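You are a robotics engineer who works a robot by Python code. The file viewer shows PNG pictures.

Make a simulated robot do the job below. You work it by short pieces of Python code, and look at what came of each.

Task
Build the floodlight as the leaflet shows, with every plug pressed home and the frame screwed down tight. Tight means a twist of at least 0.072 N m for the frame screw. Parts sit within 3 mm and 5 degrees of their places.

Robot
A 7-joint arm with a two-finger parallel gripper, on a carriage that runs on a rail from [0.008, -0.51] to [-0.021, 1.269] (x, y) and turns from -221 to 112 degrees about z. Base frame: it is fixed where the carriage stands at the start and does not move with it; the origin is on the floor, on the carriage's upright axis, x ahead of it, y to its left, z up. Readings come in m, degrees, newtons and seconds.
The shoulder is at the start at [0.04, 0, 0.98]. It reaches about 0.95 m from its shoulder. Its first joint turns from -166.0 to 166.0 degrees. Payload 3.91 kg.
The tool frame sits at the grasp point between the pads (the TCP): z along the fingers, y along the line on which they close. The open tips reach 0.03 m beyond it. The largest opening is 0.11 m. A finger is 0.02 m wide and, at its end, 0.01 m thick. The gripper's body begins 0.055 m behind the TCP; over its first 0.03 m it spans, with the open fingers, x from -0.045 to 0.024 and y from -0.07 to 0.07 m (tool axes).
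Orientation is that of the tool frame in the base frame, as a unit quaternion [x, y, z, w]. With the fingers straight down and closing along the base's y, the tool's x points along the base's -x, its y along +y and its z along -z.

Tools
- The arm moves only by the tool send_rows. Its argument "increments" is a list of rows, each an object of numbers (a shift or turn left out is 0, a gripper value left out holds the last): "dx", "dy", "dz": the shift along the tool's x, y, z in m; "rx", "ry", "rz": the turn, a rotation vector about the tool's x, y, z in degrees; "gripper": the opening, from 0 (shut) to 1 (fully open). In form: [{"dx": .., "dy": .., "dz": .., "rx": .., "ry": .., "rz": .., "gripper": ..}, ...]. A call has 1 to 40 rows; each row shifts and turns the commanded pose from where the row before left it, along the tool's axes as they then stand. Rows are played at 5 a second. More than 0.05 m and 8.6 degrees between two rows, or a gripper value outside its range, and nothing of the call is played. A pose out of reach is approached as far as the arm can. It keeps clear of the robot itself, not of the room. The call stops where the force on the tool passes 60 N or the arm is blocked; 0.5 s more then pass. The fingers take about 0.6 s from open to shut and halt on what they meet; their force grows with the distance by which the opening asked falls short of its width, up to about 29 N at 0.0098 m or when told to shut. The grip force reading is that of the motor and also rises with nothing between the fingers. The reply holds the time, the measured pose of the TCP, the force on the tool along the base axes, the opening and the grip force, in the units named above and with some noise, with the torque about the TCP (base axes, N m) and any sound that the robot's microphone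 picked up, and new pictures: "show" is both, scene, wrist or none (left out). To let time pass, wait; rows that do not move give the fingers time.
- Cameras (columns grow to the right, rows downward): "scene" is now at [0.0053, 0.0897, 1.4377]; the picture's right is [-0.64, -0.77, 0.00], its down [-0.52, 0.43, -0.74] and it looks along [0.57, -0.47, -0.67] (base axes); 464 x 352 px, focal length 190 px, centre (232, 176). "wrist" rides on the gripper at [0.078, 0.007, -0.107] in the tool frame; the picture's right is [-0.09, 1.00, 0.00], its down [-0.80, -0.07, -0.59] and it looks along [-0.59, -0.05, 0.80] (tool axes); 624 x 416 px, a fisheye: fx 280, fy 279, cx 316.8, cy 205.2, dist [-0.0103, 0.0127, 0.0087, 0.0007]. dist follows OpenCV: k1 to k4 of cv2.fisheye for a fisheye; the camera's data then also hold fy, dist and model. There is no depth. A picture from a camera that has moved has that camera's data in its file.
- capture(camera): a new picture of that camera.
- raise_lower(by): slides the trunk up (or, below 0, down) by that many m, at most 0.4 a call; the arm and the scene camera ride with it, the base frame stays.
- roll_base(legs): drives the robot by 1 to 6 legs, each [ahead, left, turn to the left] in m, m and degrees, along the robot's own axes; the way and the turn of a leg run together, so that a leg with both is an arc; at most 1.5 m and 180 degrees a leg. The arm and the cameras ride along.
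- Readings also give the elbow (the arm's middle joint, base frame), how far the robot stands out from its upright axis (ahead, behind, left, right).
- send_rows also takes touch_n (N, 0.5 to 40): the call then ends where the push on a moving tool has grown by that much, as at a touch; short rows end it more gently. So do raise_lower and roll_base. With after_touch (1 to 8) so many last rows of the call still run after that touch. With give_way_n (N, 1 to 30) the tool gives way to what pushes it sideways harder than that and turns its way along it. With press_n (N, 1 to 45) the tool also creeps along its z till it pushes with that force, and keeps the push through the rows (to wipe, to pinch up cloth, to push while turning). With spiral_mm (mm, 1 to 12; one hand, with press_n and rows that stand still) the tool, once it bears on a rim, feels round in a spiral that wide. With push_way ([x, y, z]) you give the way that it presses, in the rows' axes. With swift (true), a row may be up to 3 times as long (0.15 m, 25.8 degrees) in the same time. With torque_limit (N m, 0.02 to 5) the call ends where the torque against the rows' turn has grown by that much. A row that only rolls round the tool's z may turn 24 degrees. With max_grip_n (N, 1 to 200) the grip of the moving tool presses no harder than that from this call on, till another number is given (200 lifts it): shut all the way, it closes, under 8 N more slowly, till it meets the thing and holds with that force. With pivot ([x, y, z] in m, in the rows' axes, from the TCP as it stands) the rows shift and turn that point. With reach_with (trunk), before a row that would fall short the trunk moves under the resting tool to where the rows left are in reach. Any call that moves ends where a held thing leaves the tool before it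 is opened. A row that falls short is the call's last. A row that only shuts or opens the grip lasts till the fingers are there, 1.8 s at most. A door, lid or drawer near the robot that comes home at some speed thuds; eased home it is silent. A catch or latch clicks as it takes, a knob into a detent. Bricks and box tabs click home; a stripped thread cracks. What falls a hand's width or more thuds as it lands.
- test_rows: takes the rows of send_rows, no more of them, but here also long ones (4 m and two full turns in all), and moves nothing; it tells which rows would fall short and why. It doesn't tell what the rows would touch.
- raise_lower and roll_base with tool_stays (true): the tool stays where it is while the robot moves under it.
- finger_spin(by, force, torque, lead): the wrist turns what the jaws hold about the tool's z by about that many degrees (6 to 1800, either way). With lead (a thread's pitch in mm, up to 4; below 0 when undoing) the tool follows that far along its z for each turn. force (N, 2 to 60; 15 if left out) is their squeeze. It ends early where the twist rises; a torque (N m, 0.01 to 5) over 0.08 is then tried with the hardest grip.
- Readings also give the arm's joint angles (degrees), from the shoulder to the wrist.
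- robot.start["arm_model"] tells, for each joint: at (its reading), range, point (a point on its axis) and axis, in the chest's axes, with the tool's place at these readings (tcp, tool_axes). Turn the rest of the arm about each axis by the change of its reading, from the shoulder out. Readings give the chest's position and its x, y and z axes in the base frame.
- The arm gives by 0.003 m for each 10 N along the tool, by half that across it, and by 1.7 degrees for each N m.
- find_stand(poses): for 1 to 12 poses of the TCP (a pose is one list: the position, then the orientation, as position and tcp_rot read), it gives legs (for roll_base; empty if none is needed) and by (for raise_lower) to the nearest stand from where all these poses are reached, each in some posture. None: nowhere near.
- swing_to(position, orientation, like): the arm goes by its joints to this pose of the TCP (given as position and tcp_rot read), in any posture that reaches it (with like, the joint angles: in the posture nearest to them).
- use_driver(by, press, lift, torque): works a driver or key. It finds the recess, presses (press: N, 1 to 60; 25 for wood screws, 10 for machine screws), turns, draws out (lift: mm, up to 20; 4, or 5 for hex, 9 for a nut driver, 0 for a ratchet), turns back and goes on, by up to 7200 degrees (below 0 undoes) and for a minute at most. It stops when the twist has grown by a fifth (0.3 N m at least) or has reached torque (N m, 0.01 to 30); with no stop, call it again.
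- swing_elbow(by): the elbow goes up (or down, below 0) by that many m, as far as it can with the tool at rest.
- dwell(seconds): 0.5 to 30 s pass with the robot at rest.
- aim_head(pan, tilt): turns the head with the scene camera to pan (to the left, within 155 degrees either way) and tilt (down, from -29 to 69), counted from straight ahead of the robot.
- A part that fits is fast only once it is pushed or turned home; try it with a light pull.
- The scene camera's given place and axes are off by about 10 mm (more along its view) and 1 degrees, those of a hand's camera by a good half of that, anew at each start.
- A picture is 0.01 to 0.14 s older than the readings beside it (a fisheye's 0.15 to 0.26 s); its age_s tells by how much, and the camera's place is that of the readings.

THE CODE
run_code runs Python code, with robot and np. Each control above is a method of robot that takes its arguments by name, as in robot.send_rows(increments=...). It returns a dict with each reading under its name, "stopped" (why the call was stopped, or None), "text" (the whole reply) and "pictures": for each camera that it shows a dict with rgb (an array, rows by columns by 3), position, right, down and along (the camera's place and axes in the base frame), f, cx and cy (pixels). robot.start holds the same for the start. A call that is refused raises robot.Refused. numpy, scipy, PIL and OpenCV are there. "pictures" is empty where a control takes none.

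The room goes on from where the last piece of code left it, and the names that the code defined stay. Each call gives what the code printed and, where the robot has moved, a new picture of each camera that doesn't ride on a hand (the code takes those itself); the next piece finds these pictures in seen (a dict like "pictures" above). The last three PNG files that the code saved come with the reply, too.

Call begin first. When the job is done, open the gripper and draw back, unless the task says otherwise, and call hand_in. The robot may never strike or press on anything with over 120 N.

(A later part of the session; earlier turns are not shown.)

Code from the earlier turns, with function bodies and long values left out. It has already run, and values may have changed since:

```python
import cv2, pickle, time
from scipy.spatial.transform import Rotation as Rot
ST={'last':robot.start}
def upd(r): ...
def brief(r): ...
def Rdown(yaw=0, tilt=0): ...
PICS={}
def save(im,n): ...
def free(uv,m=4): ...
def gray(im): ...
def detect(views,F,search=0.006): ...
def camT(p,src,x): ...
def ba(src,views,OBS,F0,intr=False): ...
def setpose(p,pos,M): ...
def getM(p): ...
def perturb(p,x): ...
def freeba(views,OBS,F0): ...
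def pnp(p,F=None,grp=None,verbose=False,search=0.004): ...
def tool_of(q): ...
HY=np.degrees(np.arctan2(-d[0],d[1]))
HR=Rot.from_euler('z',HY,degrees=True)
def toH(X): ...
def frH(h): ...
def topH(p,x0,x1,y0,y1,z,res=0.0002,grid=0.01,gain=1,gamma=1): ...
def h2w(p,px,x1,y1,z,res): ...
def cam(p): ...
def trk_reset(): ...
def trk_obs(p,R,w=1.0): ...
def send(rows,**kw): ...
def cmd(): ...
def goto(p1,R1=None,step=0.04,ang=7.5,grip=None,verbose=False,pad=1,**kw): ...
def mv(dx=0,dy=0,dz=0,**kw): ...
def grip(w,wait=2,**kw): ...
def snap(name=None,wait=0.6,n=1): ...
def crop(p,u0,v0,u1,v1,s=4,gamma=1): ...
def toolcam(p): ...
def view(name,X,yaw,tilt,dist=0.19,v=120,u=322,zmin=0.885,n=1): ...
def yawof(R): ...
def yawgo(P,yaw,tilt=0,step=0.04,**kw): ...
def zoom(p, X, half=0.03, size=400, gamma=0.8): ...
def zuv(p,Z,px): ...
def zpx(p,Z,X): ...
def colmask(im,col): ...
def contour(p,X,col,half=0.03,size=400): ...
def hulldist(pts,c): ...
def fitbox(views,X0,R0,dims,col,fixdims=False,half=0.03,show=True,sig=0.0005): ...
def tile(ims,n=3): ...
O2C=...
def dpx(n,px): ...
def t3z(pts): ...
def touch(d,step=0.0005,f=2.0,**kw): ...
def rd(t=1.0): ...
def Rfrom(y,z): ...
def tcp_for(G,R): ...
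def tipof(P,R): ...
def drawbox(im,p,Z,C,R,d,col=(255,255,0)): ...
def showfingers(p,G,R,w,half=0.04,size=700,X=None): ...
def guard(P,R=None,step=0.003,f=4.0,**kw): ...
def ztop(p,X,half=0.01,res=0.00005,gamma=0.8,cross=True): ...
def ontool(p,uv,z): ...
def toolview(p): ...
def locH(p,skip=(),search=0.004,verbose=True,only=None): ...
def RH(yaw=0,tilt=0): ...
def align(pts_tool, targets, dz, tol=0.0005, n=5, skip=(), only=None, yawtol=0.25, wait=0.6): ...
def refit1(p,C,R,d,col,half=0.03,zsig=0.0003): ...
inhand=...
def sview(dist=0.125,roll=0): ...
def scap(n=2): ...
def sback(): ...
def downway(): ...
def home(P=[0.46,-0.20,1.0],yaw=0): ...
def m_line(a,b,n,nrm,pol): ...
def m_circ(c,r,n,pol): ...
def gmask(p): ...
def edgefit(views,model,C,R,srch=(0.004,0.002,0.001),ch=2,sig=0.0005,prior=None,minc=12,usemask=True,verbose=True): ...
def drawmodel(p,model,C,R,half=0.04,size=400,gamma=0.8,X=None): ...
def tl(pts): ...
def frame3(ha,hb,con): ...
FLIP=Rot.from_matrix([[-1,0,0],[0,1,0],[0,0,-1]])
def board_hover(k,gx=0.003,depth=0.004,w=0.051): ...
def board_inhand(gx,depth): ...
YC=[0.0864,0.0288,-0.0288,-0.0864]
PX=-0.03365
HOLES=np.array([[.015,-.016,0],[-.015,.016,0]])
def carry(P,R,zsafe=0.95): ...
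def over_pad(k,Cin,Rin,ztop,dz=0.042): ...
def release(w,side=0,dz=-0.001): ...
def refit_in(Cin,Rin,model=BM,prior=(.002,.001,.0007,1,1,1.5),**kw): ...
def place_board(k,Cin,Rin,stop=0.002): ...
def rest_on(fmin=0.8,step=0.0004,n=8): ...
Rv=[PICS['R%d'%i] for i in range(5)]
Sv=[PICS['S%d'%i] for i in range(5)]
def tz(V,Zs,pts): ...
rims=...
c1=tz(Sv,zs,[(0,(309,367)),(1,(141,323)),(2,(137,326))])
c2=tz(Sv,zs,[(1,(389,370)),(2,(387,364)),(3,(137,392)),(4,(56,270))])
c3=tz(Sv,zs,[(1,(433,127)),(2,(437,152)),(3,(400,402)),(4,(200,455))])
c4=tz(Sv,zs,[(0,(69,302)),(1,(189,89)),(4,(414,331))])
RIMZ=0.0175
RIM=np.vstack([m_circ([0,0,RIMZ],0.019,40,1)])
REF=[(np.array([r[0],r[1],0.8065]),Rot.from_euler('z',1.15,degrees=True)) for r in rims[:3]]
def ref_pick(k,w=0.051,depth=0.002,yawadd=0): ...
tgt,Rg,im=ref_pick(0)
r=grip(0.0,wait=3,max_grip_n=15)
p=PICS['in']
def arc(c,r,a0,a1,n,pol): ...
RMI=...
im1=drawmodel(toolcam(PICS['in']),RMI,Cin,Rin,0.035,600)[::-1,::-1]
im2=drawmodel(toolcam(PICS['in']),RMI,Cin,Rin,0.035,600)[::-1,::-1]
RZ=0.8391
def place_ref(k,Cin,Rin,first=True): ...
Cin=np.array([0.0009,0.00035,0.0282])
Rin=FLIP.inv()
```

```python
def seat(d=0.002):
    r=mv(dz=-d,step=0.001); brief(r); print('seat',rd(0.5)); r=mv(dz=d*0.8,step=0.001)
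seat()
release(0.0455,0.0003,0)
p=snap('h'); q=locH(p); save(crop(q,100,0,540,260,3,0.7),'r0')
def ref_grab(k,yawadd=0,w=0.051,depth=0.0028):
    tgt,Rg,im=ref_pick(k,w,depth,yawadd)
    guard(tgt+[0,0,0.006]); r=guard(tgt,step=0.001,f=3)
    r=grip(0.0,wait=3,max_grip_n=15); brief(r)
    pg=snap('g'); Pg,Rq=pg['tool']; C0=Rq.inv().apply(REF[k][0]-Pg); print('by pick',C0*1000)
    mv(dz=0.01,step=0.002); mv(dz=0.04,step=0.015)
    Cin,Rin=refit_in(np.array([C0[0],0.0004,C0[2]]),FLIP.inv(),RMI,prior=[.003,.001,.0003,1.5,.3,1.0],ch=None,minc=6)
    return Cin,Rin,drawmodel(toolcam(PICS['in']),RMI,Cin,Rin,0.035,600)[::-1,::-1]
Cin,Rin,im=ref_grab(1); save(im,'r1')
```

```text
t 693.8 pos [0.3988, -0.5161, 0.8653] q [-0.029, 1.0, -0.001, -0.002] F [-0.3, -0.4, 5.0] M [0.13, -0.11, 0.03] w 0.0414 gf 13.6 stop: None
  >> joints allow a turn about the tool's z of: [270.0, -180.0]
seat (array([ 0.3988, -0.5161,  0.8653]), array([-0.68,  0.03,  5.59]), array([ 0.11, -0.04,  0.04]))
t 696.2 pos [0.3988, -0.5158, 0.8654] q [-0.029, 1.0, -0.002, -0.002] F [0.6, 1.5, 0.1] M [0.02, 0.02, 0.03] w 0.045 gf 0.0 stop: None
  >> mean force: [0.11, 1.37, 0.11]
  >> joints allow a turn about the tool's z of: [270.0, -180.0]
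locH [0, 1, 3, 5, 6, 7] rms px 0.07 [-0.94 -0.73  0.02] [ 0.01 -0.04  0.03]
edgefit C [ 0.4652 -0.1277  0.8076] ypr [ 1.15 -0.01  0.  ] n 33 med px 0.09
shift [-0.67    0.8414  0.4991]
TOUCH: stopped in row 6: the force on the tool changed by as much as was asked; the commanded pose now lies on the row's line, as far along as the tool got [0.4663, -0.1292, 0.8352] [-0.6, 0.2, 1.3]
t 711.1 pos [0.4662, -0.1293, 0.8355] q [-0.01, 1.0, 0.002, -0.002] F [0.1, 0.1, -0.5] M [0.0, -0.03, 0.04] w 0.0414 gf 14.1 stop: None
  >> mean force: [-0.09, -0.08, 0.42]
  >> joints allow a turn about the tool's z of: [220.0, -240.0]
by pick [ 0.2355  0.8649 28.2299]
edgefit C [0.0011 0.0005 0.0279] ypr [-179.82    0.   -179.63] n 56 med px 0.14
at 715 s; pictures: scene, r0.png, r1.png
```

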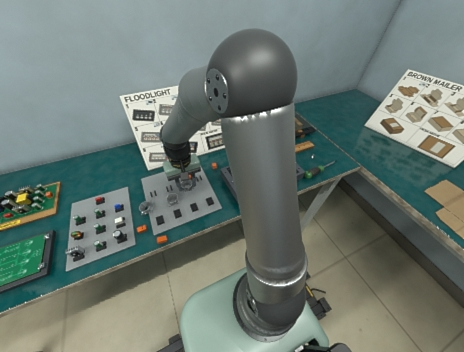

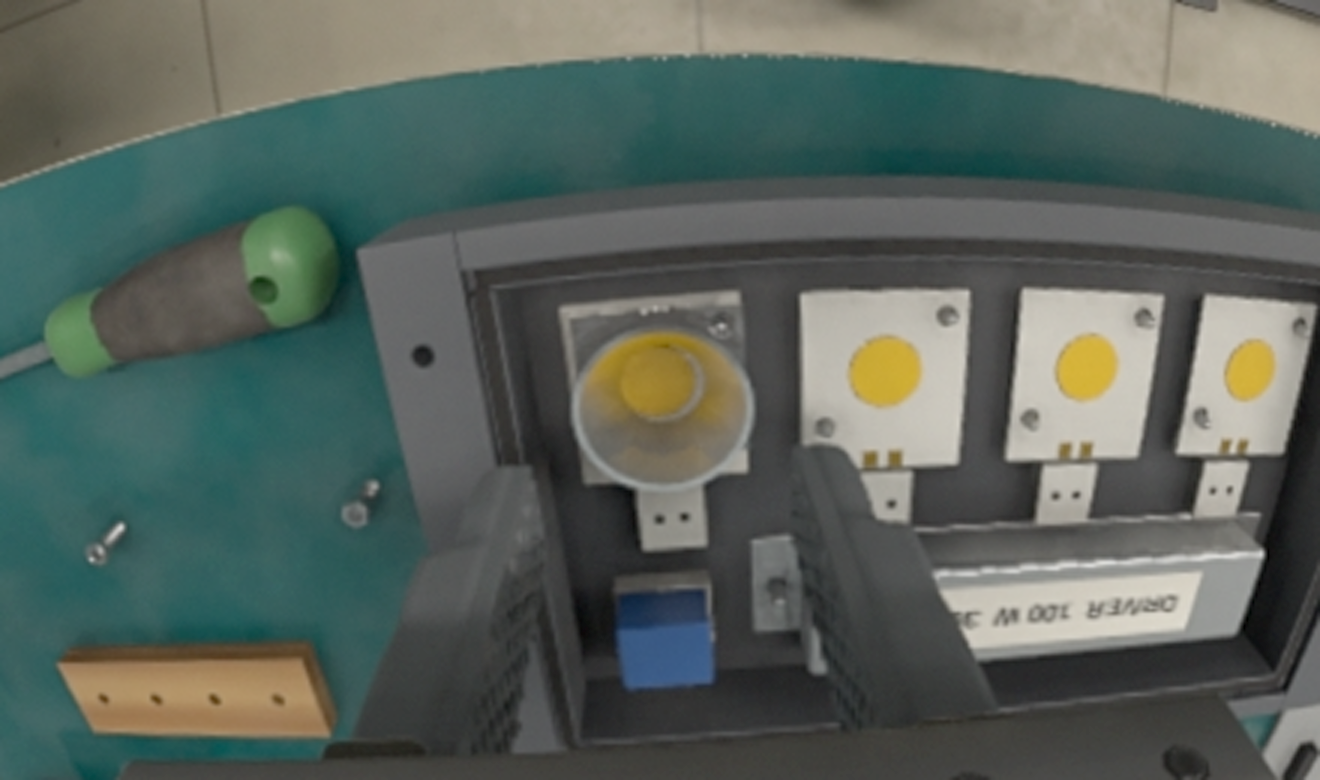

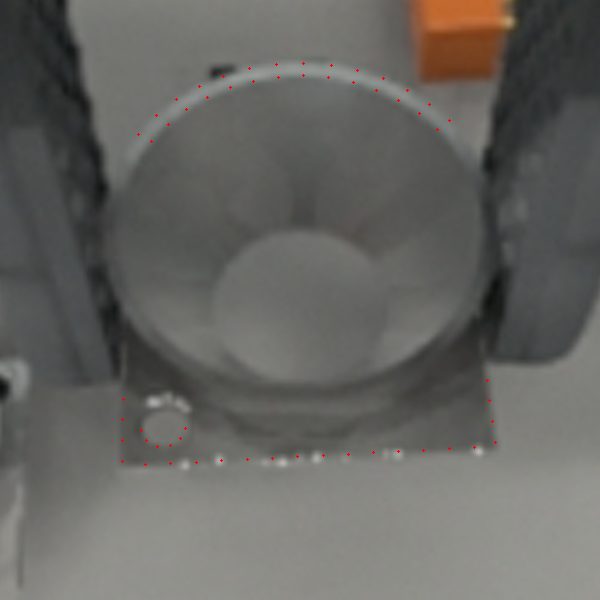

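```python
RZ=0.8379
def put_ref(k,Cin,Rin):
    yaw=(FLIP*Rin).as_euler('ZYX',degrees=True); print('in-hand ypr',yaw)
    R2=Rin
    over_pad(k,Cin,R2,RZ,0.038)
    return place_ref(k,Cin,R2)
out=put_ref(0,Cin,FLIP.inv())
```

```text
in-hand ypr [0. 0. 0.]
locH [2, 3, 5] rms px 0.06 [ 0.98 -2.15 -1.06] [ 0.08 -0.03  0.03]
  err mm [-1.41 -0.13 -1.16] yaw -0.06
locH [2, 3, 5, 6] rms px 0.04 [ 1.13 -2.61 -0.46] [ 0.03 -0.11  0.09]
  err mm [-0.68 -0.43 -0.23] yaw -0.11
locH [2, 3, 5, 6] rms px 0.09 [ 0.52 -1.99 -0.17] [-0.   -0.09  0.05]
  err mm [-0.03  0.95 -0.06] yaw -0.07
locH [2, 3, 5] rms px 0.06 [ 1.08 -2.42 -0.54] [ 0.07 -0.03  0.02]
  err mm [ 0.8   0.37 -0.63] yaw -0.04
locH [2, 3, 5, 6] rms px 0.06 [ 0.78 -2.71 -0.78] [ 0.03 -0.08  0.09]
  err mm [ 0.91  0.58 -0.33] yaw -0.11
locH [2, 3, 5, 6] rms px 0.06 [ 0.56 -1.81 -0.48] [-0.   -0.08  0.09]
  err mm [ 0.22 -0.77  0.89] yaw -0.12
locH [2, 3, 5, 6] rms px 0.05 [ 1.29 -1.91  0.04] [ 0.02 -0.05  0.03]
  err mm [-0.49 -0.79 -0.08] yaw -0.07
locH [2, 3, 5, 6] rms px 0.06 [ 0.53 -2.03 -0.24] [ 0.01 -0.07  0.03]
  err mm [-0.03  0.26  0.43] yaw -0.08
t 735.0 pos [0.3863, -0.3412, 0.8668] q [-0.029, 1.0, 0.001, 0.002] F [-0.2, 0.1, 0.4] M [-0.01, 0.0, 0.01] w 0.0414 gf 14.3 stop: stopped in row 23: the force on the tool changed by as much as was asked; the commanded pose now lies on the row's line, as far along as the tool got
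  >> joints allow a turn about the tool's z of: [260.0, -210.0]
  >> stopped in row 23: the force on the tool changed by as much as was asked; the commanded pose now lies on the row's line, as far along as the tool got
(array([ 0.3869, -0.3413,  0.8678]), array([ 0.75, -0.23,  0.  ]), array([0.  , 0.01, 0.03]))
locH [0, 2, 3, 5, 6] rms px 0.09 [ 0.64 -1.81 -0.79] [-0.   -0.07 -0.  ]
[[-0.8605  0.2537  0.6085]
 [-0.9022  0.2142  0.4478]]
at 736 s; pictures: scene, r1.png
```

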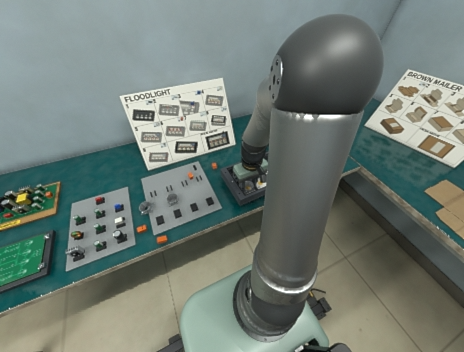

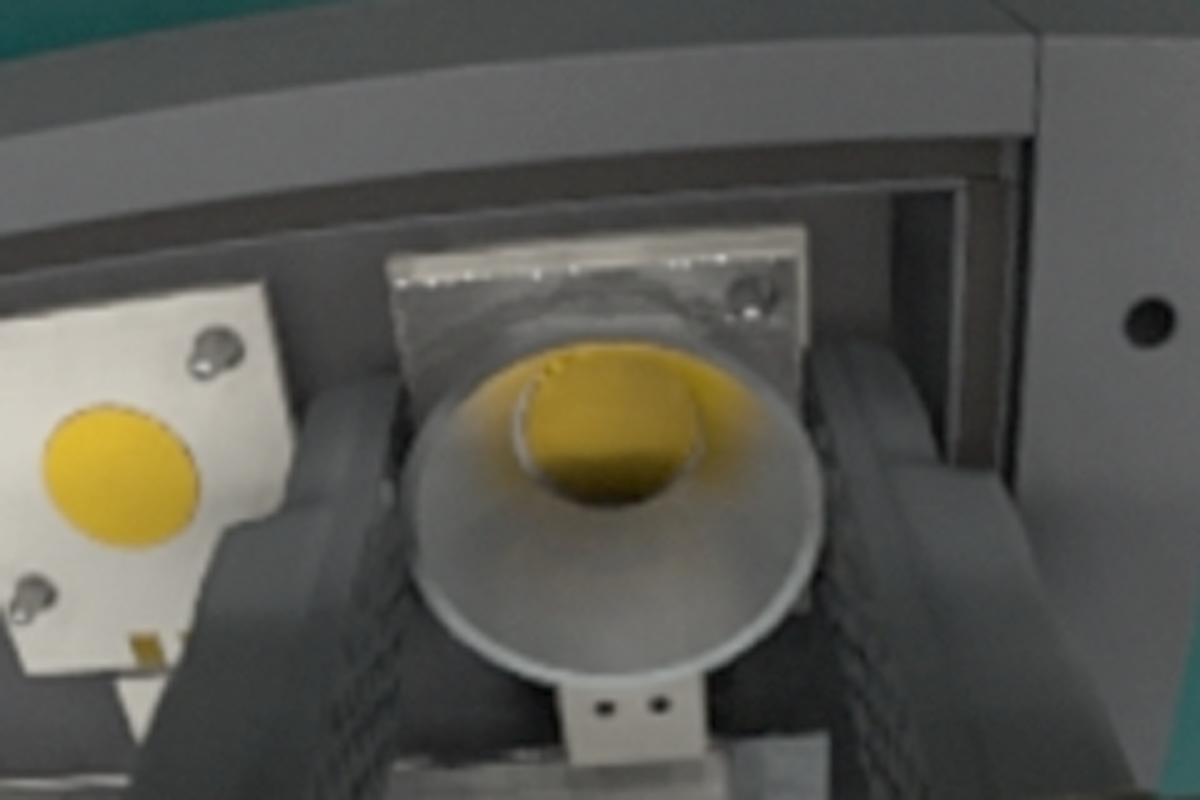

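```python
mv(dx=0.0004); seat(0.0025)
release(0.0455,-0.0005,0.0003)
p=snap('h'); q=locH(p); save(crop(q,100,0,540,260,3,0.7),'r0')
Cin,Rin,im=ref_grab(2,depth=0.0018); save(im,'r2')
print((FLIP*Rin).as_euler('ZYX',degrees=True))
if abs((FLIP*Rin).as_euler('ZYX',degrees=True)).max()<1.5: out=put_ref(1,Cin,FLIP.inv())
```

```text
t 737.5 pos [0.3877, -0.3425, 0.8656] q [-0.029, 1.0, 0.002, 0.002] F [-0.4, -0.4, 5.5] M [0.13, 0.15, 0.01] w 0.0414 gf 14.6 stop: None
  >> joints allow a turn about the tool's z of: [260.0, -210.0]
seat (array([ 0.3877, -0.3425,  0.8656]), array([-0.18,  0.01,  5.36]), array([ 0.11,  0.13, -0.02]))
t 739.9 pos [0.3875, -0.343, 0.8661] q [-0.029, 1.0, 0.0, 0.002] F [0.9, -0.1, 0.3] M [0.0, -0.01, 0.01] w 0.0454 gf 0.1 stop: None
  >> mean force: [-0.4, 0.0, 0.28]
  >> joints allow a turn about the tool's z of: [260.0, -210.0]
locH [0, 2, 3, 5, 6] rms px 0.09 [ 0.75 -3.12 -0.42] [ 0.   -0.06  0.19]
edgefit C [ 0.4638 -0.066   0.8079] ypr [ 1.15  0.   -0.  ] n 36 med px 0.20
shift [-0.8284  1.0933  0.4742]
t 754.1 pos [0.4644, -0.0654, 0.8365] q [-0.007, 1.0, -0.001, -0.002] F [-0.5, -0.1, 0.1] M [0.0, 0.02, 0.02] w 0.0415 gf 13.5 stop: None
  >> mean force: [0.25, -0.17, -0.08]
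  >> joints allow a turn about the tool's z of: [210.0, -240.0]
by pick [-0.9239 -0.74   29.2791]
edgefit C [0.0003 0.0004 0.0288] ypr [179.86   0.01 179.89] n 52 med px 0.16
[ 0.1392 -0.0059 -0.1077]
in-hand ypr [0. 0. 0.]
locH [3, 5, 6] rms px 0.06 [ 1.16 -2.61 -0.2 ] [0.03 0.04 0.21]
  err mm [-3.3   1.82 -1.93] yaw -0.25
locH [3, 5, 6] rms px 0.05 [ 0.93 -2.97 -0.31] [-0.   -0.02  0.18]
  err mm [ 0.49 -0.82 -0.37] yaw -0.24
locH [3, 5, 6] rms px 0.07 [ 0.8  -2.89 -0.3 ] [ 0.01 -0.01  0.17]
  err mm [ 0.47 -0.82 -0.33] yaw -0.23
locH [3, 5, 6] rms px 0.07 [ 0.45 -3.14 -0.26] [0.02 0.01 0.15]
  err mm [0.7  0.84 0.31] yaw -0.24
locH [3, 5, 6] rms px 0.05 [ 0.88 -2.46  0.27] [-0.02 -0.02  0.14]
  err mm [ 0.01 -0.6   0.34] yaw -0.22
locH [3, 5, 6] rms px 0.06 [ 0.02 -2.29  0.6 ] [ 0.03 -0.03  0.12]
  err mm [ 0.34  0.02 -0.85] yaw -0.23
t 776.6 pos [0.3913, -0.3994, 0.8672] q [-0.029, 1.0, 0.0, -0.001] F [-0.1, 0.1, 0.5] M [-0.02, 0.0, -0.01] w 0.0415 gf 13.3 stop: stopped in row 25: the force on the tool changed by as much as was asked; the commanded pose now lies on the row's line, as far along as the tool got
  >> joints allow a turn about the tool's z of: [260.0, -200.0]
  >> stopped in row 25: the force on the tool changed by as much as was asked; the commanded pose now lies on the row's line, as far along as the tool got
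(array([ 0.3913, -0.3994,  0.8672]), array([ 0.04, -0.09,  0.56]), array([ 0.01,  0.  , -0.03]))
locH [1, 3, 5, 6] rms px 0.05 [ 0.22 -2.86 -0.44] [ 0.03 -0.11  0.15]
[[ 0.6073 -0.414   0.1218]
 [ 0.4845 -0.5297  0.1777]]
at 778 s; pictures: scene, r0.png, r2.png, r1.png
```

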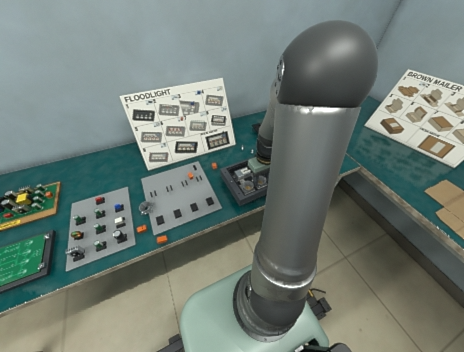

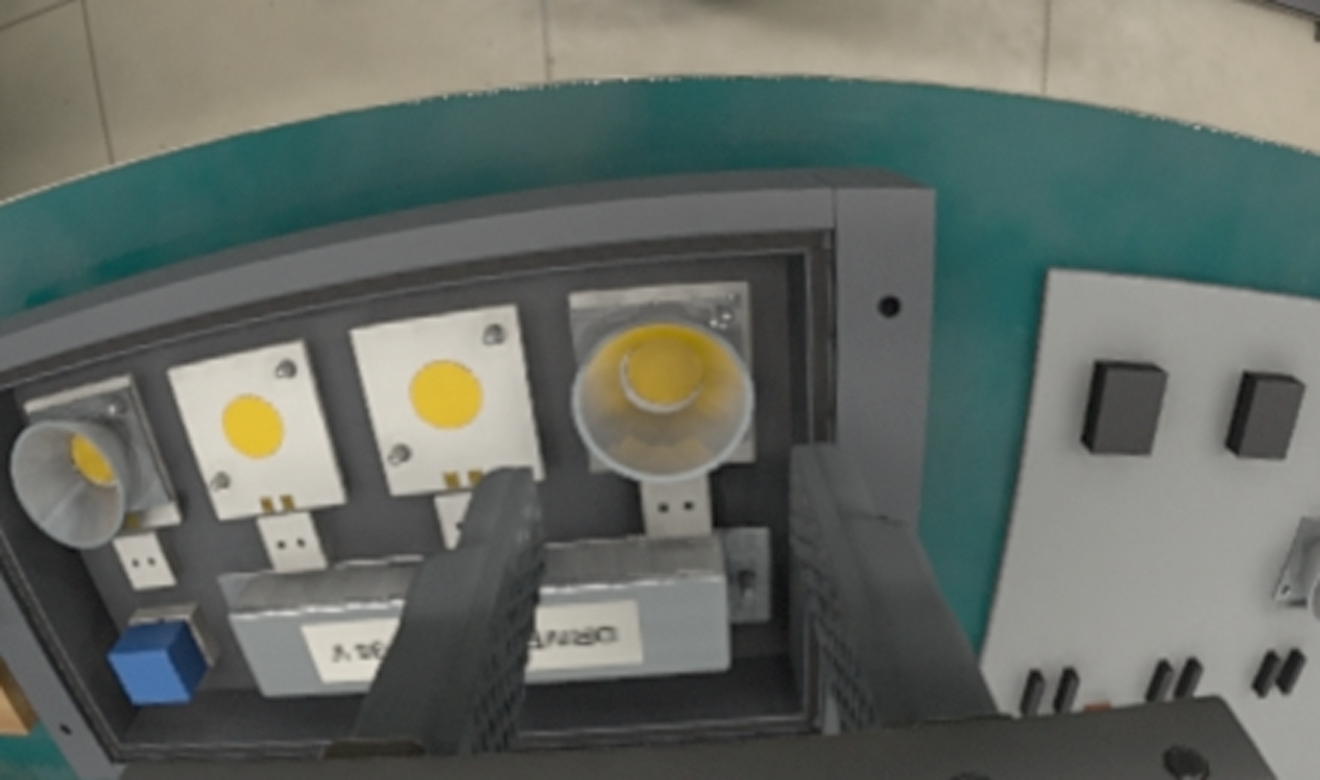

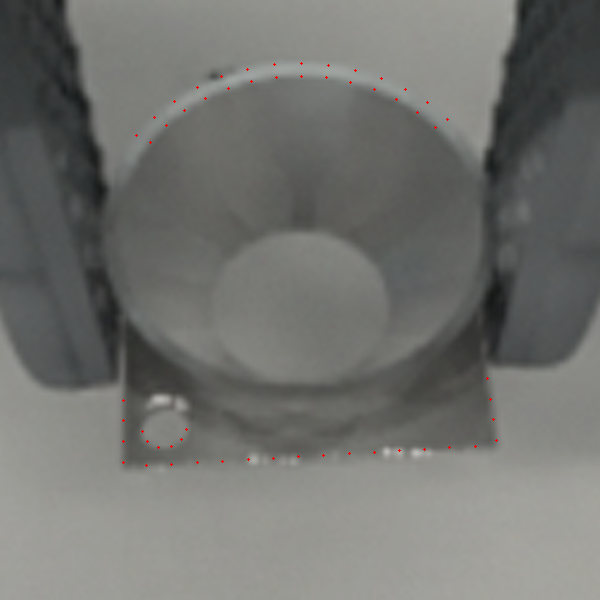

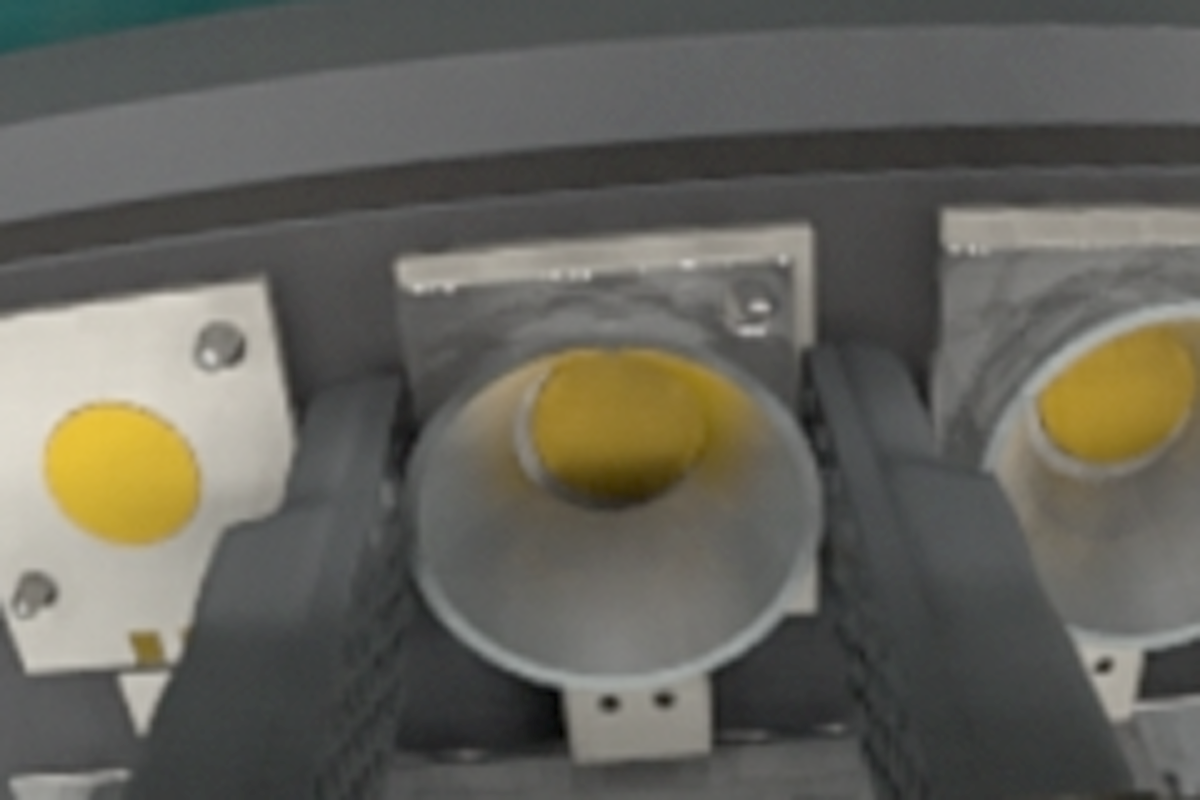

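```python
seat(0.0022)
release(0.046,0.0,0.0003)
W=np.array([c1,c2,c3,c4,rims[3]]); m=np.array([[-.0195,.0205,0],[-.0195,-.0205,0],[.0195,-.0205,0],[.0195,.0205,0],[0,0,0.016]])
R,_=Rot.align_vectors(W-W.mean(0),m-m.mean(0)); C=W.mean(0)-R.apply(m.mean(0)); print(C,R.as_euler('ZYX',degrees=True))
C,R2,off=edgefit(Sv,RIM,C,R,srch=(0.002,0.001),ch=None,minc=5,prior=[.003,.003,.003,.7,.7,.01])
REF.append((C,R2))
tgt,Rg,im=ref_pick(3,0.051,-0.0005); save(im,'r0')
```

```text
t 778.7 pos [0.3913, -0.3992, 0.8672] q [-0.029, 1.0, -0.001, 0.0] F [-0.1, 0.5, 6.0] M [-0.01, -0.08, 0.06] w 0.0415 gf 12.9 stop: None
  >> joints allow a turn about the tool's z of: [260.0, -200.0]
seat (array([ 0.3913, -0.3992,  0.8672]), array([-0.93,  0.8 ,  5.41]), array([-0.05, -0.05, -0.03]))
t 781.1 pos [0.3913, -0.3993, 0.8673] q [-0.029, 1.0, 0.0, -0.001] F [-0.3, 0.5, 0.3] M [-0.01, 0.02, -0.01] w 0.046 gf 0.1 stop: None
  >> mean force: [-0.09, 0.13, 0.19]
  >> joints allow a turn about the tool's z of: [260.0, -200.0]
[0.4656 0.0284 0.8082] [-15.5899  -2.8454  -9.6542]
edgefit C [0.4655 0.0283 0.8076] ypr [-15.52  -3.17 -10.95] n 195 med px 0.07
edgefit C [0.4658 0.0289 0.8082] ypr [-15.52  -3.19 -10.95] n 38 med px 0.11
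shift [0.278  0.6122 0.5849]
at 790 s; pictures: scene, r0.png
```

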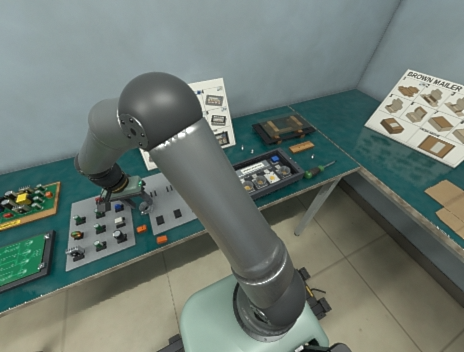

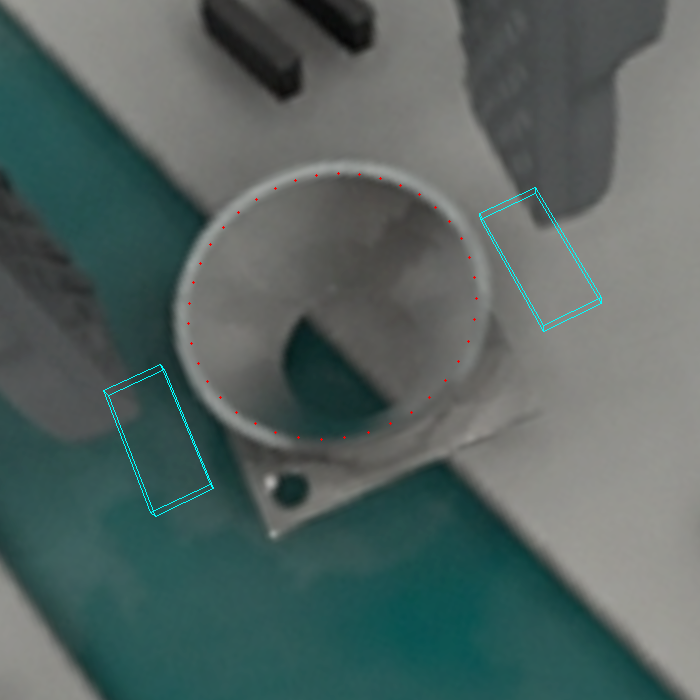

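```python
guard(tgt-Rg.apply([0,0,0.006])); r=guard(tgt,step=0.0007,f=3)
r=grip(0.0,wait=3,max_grip_n=15); brief(r)
pg=snap('g'); Pg,Rq=pg['tool']; C0=Rq.inv().apply(REF[3][0]-Pg); print('by pick',C0*1000)
mv(dz=0.01,step=0.002); mv(dz=0.05,step=0.015)
goto([0.47,-0.10,0.92],Rdown(0,0))
Cin,Rin=refit_in(np.array([C0[0],0.0004,C0[2]]),FLIP.inv(),RMI,prior=[.003,.001,.0005,2,.3,2.0],ch=None,minc=6)
print((FLIP*Rin).as_euler('ZYX',degrees=True))
save(drawmodel(toolcam(PICS['in']),RMI,Cin,Rin,0.035,700)[::-1,::-1],'r0')
```

```text
t 796.2 pos [0.4644, 0.0339, 0.8386] q [0.137, 0.985, -0.1, 0.015] F [0.4, 0.1, 0.6] M [-0.01, 0.02, 0.04] w 0.0411 gf 14.3 stop: None
  >> mean force: [-0.13, 0.18, -0.15]
  >> joints allow a turn about the tool's z of: [170.0, -270.0]
by pick [-0.5141  1.0741 30.872 ]
edgefit C [-0.0004  0.0002  0.0303] ypr [179.54   0.   179.85] n 50 med px 0.19
[ 0.4623 -0.0003 -0.1539]
at 801 s; pictures: scene, r0.png
```

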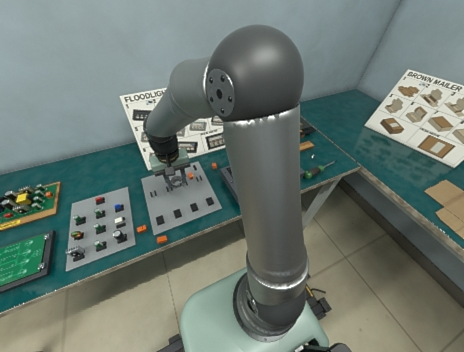

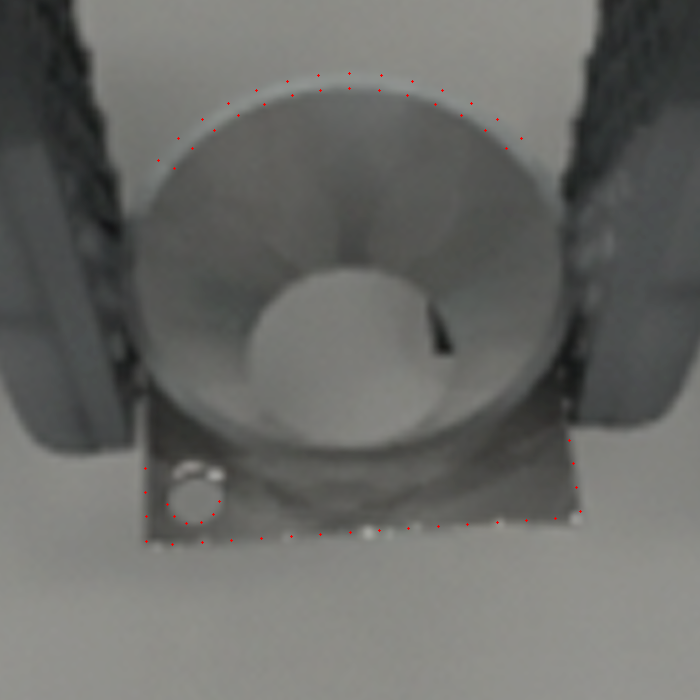

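```python
out=put_ref(2,Cin,Rin)
```

```text
in-hand ypr [ 0.4623 -0.0003 -0.1539]
locH [0, 5, 6] rms px 0.06 [ 0.13 -2.59 -0.35] [-0.01 -0.06  0.07]
  err mm [-1.18  2.04 -1.29] yaw 0.12
locH [0, 5, 6] rms px 0.06 [-0.06 -2.64  0.06] [-0.01 -0.06  0.05]
  err mm [ 0.1   0.27 -0.47] yaw 0.11
locH [0, 5, 6] rms px 0.04 [-0.54 -2.    0.04] [-0.01 -0.08  0.11]
  err mm [ 1.31 -1.79 -0.83] yaw 0.13
locH [0, 5, 6] rms px 0.04 [-0.62 -2.47  0.22] [ 0.02 -0.07  0.17]
  err mm [-0.41  0.33 -0.2 ] yaw 0.1
locH [0, 5, 6] rms px 0.03 [-0.55 -2.48  0.26] [ 0.   -0.07  0.18]
  err mm [-0.4   0.31 -0.25] yaw 0.11
locH [0, 5, 6] rms px 0.02 [-0.1  -2.34  0.09] [-0.01 -0.06  0.15]
  err mm [ 0.06  1.15 -0.22] yaw 0.13
locH [0, 5, 6] rms px 0.03 [ 0.07 -1.97  0.04] [-0.03 -0.08  0.13]
  err mm [ 0.48 -0.2   0.78] yaw 0.14
locH [0, 5, 6] rms px 0.04 [ 0.18 -2.09  0.01] [-0.04 -0.08  0.18]
  err mm [-0.02 -1.1  -0.17] yaw 0.13
t 821.5 pos [0.3932, -0.456, 0.8677] q [-0.022, 1.0, 0.001, 0.002] F [-0.1, -0.8, 0.9] M [0.03, -0.01, 0.01] w 0.0411 gf 14.1 stop: stopped in row 25: the force on the tool changed by as much as was asked; the commanded pose now lies on the row's line, as far along as the tool got
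  >> joints allow a turn about the tool's z of: [270.0, -190.0]
  >> stopped in row 25: the force on the tool changed by as much as was asked; the commanded pose now lies on the row's line, as far along as the tool got
(array([ 0.3932, -0.456 ,  0.8677]), array([-0.19,  0.05,  0.22]), array([ 0.  , -0.01,  0.  ]))
locH [0, 2, 5, 6] rms px 0.05 [-0.15 -3.11  0.34] [ 0.01 -0.1   0.22]
[[-0.2439  0.4222  0.8237]
 [-0.1965  0.466   0.6493]]
at 823 s; pictures: scene, r1.png
```

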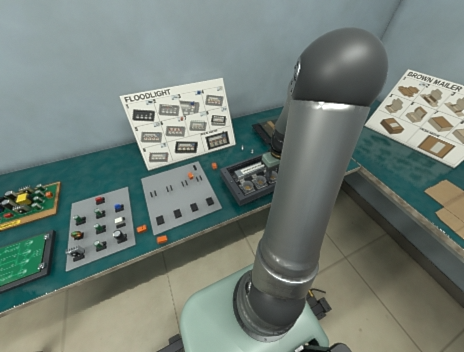

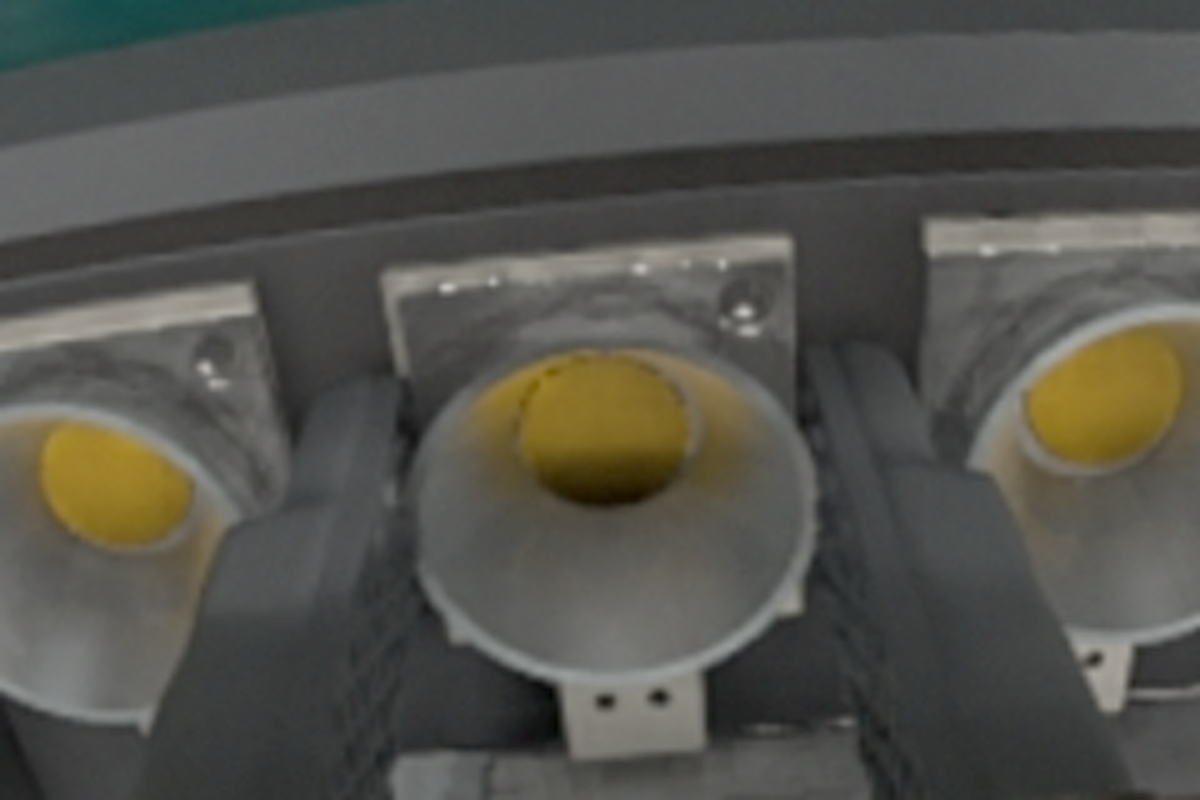

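```python
seat(0.0022)
release(0.046,0.0,0.0003); mv(dz=0.02); grip(0.11,wait=0)
HOFF=np.array([0.0002,-0.0024,0.0])
_locH=locH
def locH(p,**kw):
    q=perturb(p,np.r_[HOFF,0,0,0]); q['tool']=tool_of(q); return _locH(q,**kw)
V=[]
for yaw,tilt,oy in [(0,-10,0),(-90,10,0.02),(-170,0,0)]:
    p=view('k',frH([-0.025,oy,0.84]),HY+yaw,tilt,0.23,zmin=0.93); V.append(locH(p))
for k in range(4):
    C,R,off=edgefit(V,RIM,frH([PX,YC[k],RZ]),HR,srch=(0.002,0.001),sig=0.0001,ch=None,minc=5,prior=[.01,.01,.01,5,5,.01]); print(toH(C+R.apply([0,0,RIMZ]))*1000)
save(np.vstack([topH(V[i],-0.07,0.03,-0.13,0.13,0.837,0.0002,gamma=0.8) for i in (0,2)]),'r0')
```

```text
t 823.5 pos [0.3932, -0.4561, 0.8676] q [-0.022, 1.0, 0.002, 0.003] F [-1.2, -0.4, 5.5] M [0.11, 0.0, 0.0] w 0.0411 gf 14.3 stop: None
  >> joints allow a turn about the tool's z of: [270.0, -190.0]
seat (array([ 0.3932, -0.4561,  0.8676]), array([-0.15,  0.16,  5.17]), array([ 0.1 , -0.01,  0.02]))
t 826.0 pos [0.394, -0.4562, 0.8677] q [-0.027, 1.0, 0.0, 0.002] F [0.6, -0.1, 0.1] M [-0.01, -0.01, 0.01] w 0.0456 gf 0.0 stop: None
  >> mean force: [0.06, -0.15, 0.08]
  >> joints allow a turn about the tool's z of: [270.0, -190.0]
locH [1, 2, 3, 5, 6] rms px 0.06 [ 0.23  0.11 -0.36] [0.09 0.03 0.07]
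locH [0, 1, 2] rms px 0.03 [ 0.02 -0.39  0.06] [-0.   -0.    0.15]
locH [0, 1, 2, 3, 6, 7, 8] rms px 0.07 [ 0.29  1.09 -0.36] [-0.04  0.07  0.18]
edgefit C [ 0.3881 -0.3434  0.8379] ypr [ 3.25 -0.13 -1.83] n 110 med px 0.10
[-33.1092  87.1291 855.3706]
edgefit C [ 0.3915 -0.4004  0.8378] ypr [ 3.24 -0.92  0.29] n 97 med px 0.08
[-33.1087  29.3883 855.264 ]
edgefit C [ 0.3944 -0.458   0.8375] ypr [ 3.24 -0.71  1.26] n 110 med px 0.08
[-33.4187 -28.5339 855.0174]
edgefit C [ 0.3974 -0.5162  0.8373] ypr [ 3.24 -0.19  1.51] n 95 med px 0.12
[-33.5818 -86.9195 854.8398]
at 839 s; pictures: scene, r0.png
```

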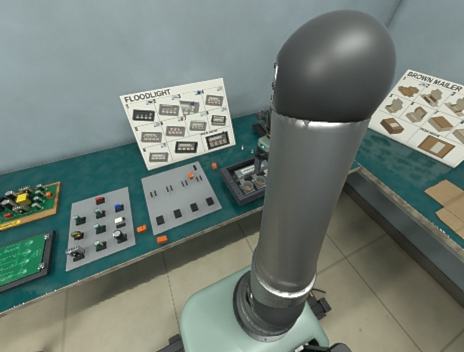

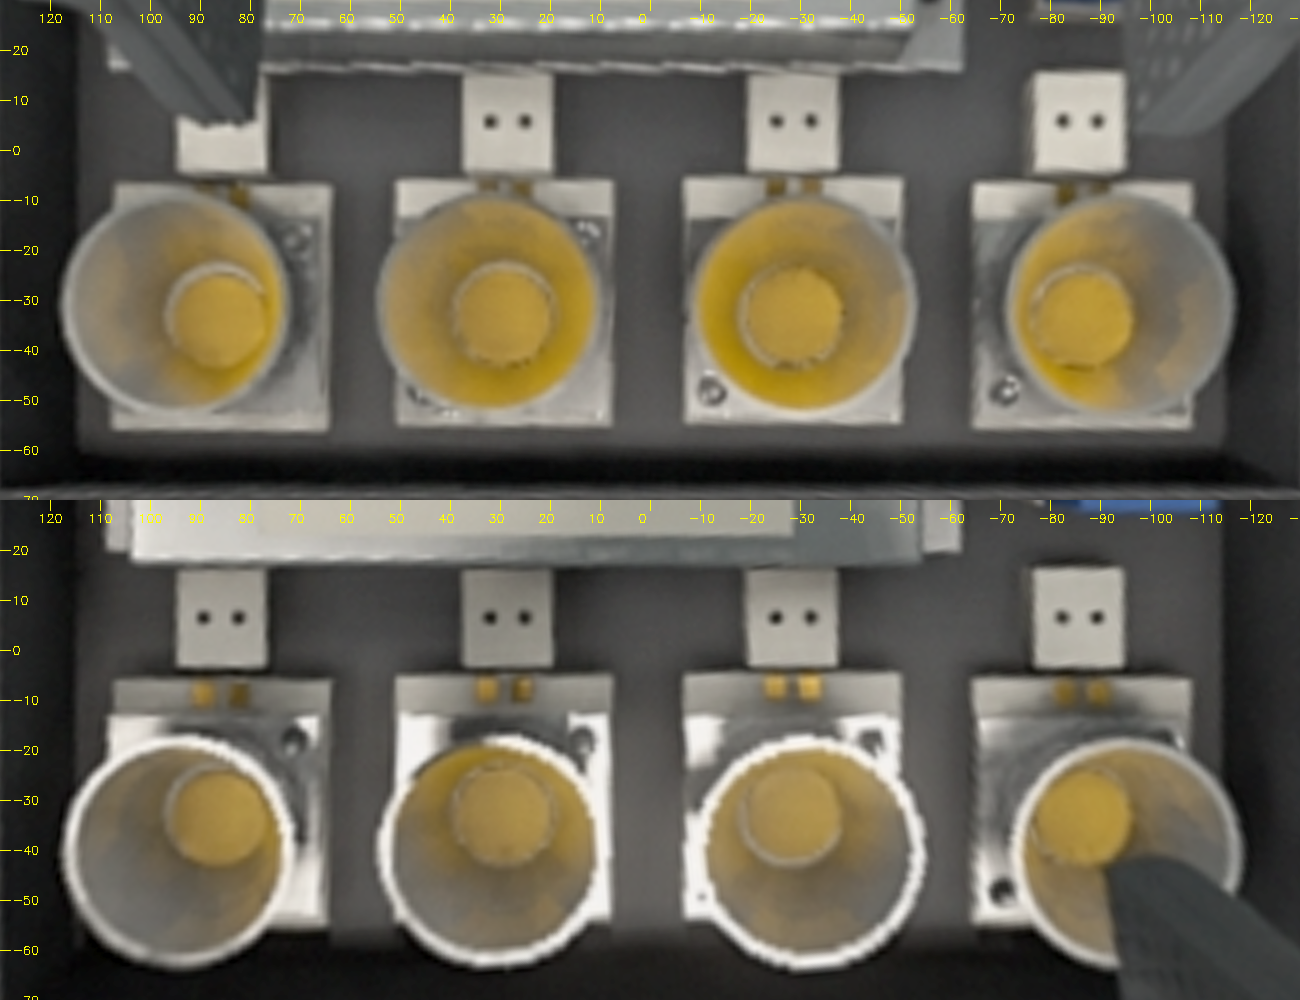

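```python
OD=np.array([0.0268,0.0155,0.0135])
def plugframe(xdir,tilt=22.7):
    h=np.array([xdir[0],xdir[1],0.]);h/=np.linalg.norm(h); t=np.radians(tilt)
    x=h*np.cos(t)+np.array([0,0,np.sin(t)]); z=-h*np.sin(t)+np.array([0,0,np.cos(t)])
    return Rot.from_matrix(np.stack([x,np.cross(z,x),z],1))
RZ180=Rot.from_euler('z',180,degrees=True)
def plug_pick(C,R,rev,gx=0.0025,depth=0.004,w=0.028,refit=True):
    Rg=R*(RZ180 if rev else Rot.identity())*FLIP; G=C+R.apply([gx,0,-depth])
    grip(w,wait=0); carry(tcp_for(G,Rg)-Rg.apply([0,0,0.03]),Rg,0.94)
    p=snap('pre'); C2,R2,im2=refit1(p,C,R,OD,'orange')
    G=C2+R.apply([gx,0,-depth]); im,Z=showfingers(p,G,Rg,w,0.03,400)
    return cmd()[0]+(tcp_for(G,Rg)-p['tool'][0]),Rg,np.hstack([im,im2])
mv(dz=0.02); yawgo([0.5,-0.35,0.97],-60,0); home([0.52,-0.27,0.97],-12)
R2_=plugframe([-0.91,0.1895]); 
tgt,Rg,im=plug_pick(O2C,R2_,True); save(im,'r0'); print(ST['last']['joint angles'])
```

```text
[7.0, 17.8, -0.7, 103.6, 0.2, 58.7, 5.5] [0.5204, -0.27, 0.9712] None
refit shift [-0.06  0.53 -0.06] rot [-0.3 -0.4 -0.5] grow 0.57 cost 14.4
[8.2, 46.3, -0.1, 76.2, 2.2, 80.1, 4.1]
at 851 s; pictures: scene, r0.png
```

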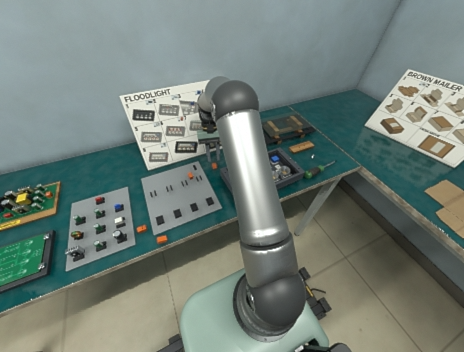

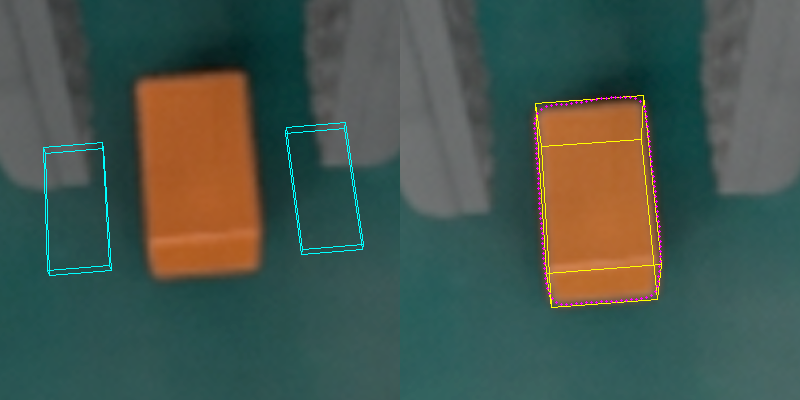

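```python
def plug_grab(tgt,Rg,C):
    guard(tgt-Rg.apply([0,0,0.005])); r=guard(tgt,step=0.001,f=3)
    r=grip(0.0,wait=3,max_grip_n=10); r=grip(0.0,wait=2,max_grip_n=200); brief(r)
    pg=snap('g'); Pg,Rq=pg['tool']; C0=Rq.inv().apply(C-Pg); print('by pick',C0*1000)
    mv(dz=0.01,step=0.003); mv(dz=0.06,step=0.02); return C0
def sideview():
    upd(robot.aim_head(pan=0,tilt=10))
    goto([0.42,-0.20,1.10],Rdown(0,0))
    P,R=sview(0.20); goto(P,R); P,R=sview(0.122); goto(P+[0,0,-0.0026],R,step=0.02)
    s=scap(); P,R=sview(0.20); goto(P,R,step=0.03); goto([0.42,-0.20,1.10],Rdown(0,0)); home([0.44,-0.25,1.02]); upd(robot.aim_head(pan=-25,tilt=50))
    return s
C0=plug_grab(tgt,Rg,O2C)
goto([0.50,-0.16,0.95],Rdown(0,0))
p=snap('o_in'); a,b,im=inhand(p,C0,FLIP.inv(),OD,'orange'); save(im,'r0')
sB=sideview(); save(crop(sB,172,126,312,226,9,0.8),'r1')
```

```text
t 857.5 pos [0.5762, -0.2738, 0.8376] q [0.102, 0.975, 0.022, -0.194] F [-0.6, 0.3, -0.4] M [0.0, -0.02, -0.02] w 0.0148 gf 29.0 stop: None
  >> mean force: [0.06, 0.32, -0.21]
  >> joints allow a turn about the tool's z of: [200.0, -220.0]
by pick [-1.8724  1.1291 25.8494]
in hand [-1.23  0.51 25.95] pitch 13.2 grow -0.37 cost 16.8
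[5.7, 3.4, -0.2, 114.2, 0.0, 62.3, -4.9] [0.4396, -0.2501, 1.0198] None
at 886 s; pictures: scene, r0.png, r1.png
```

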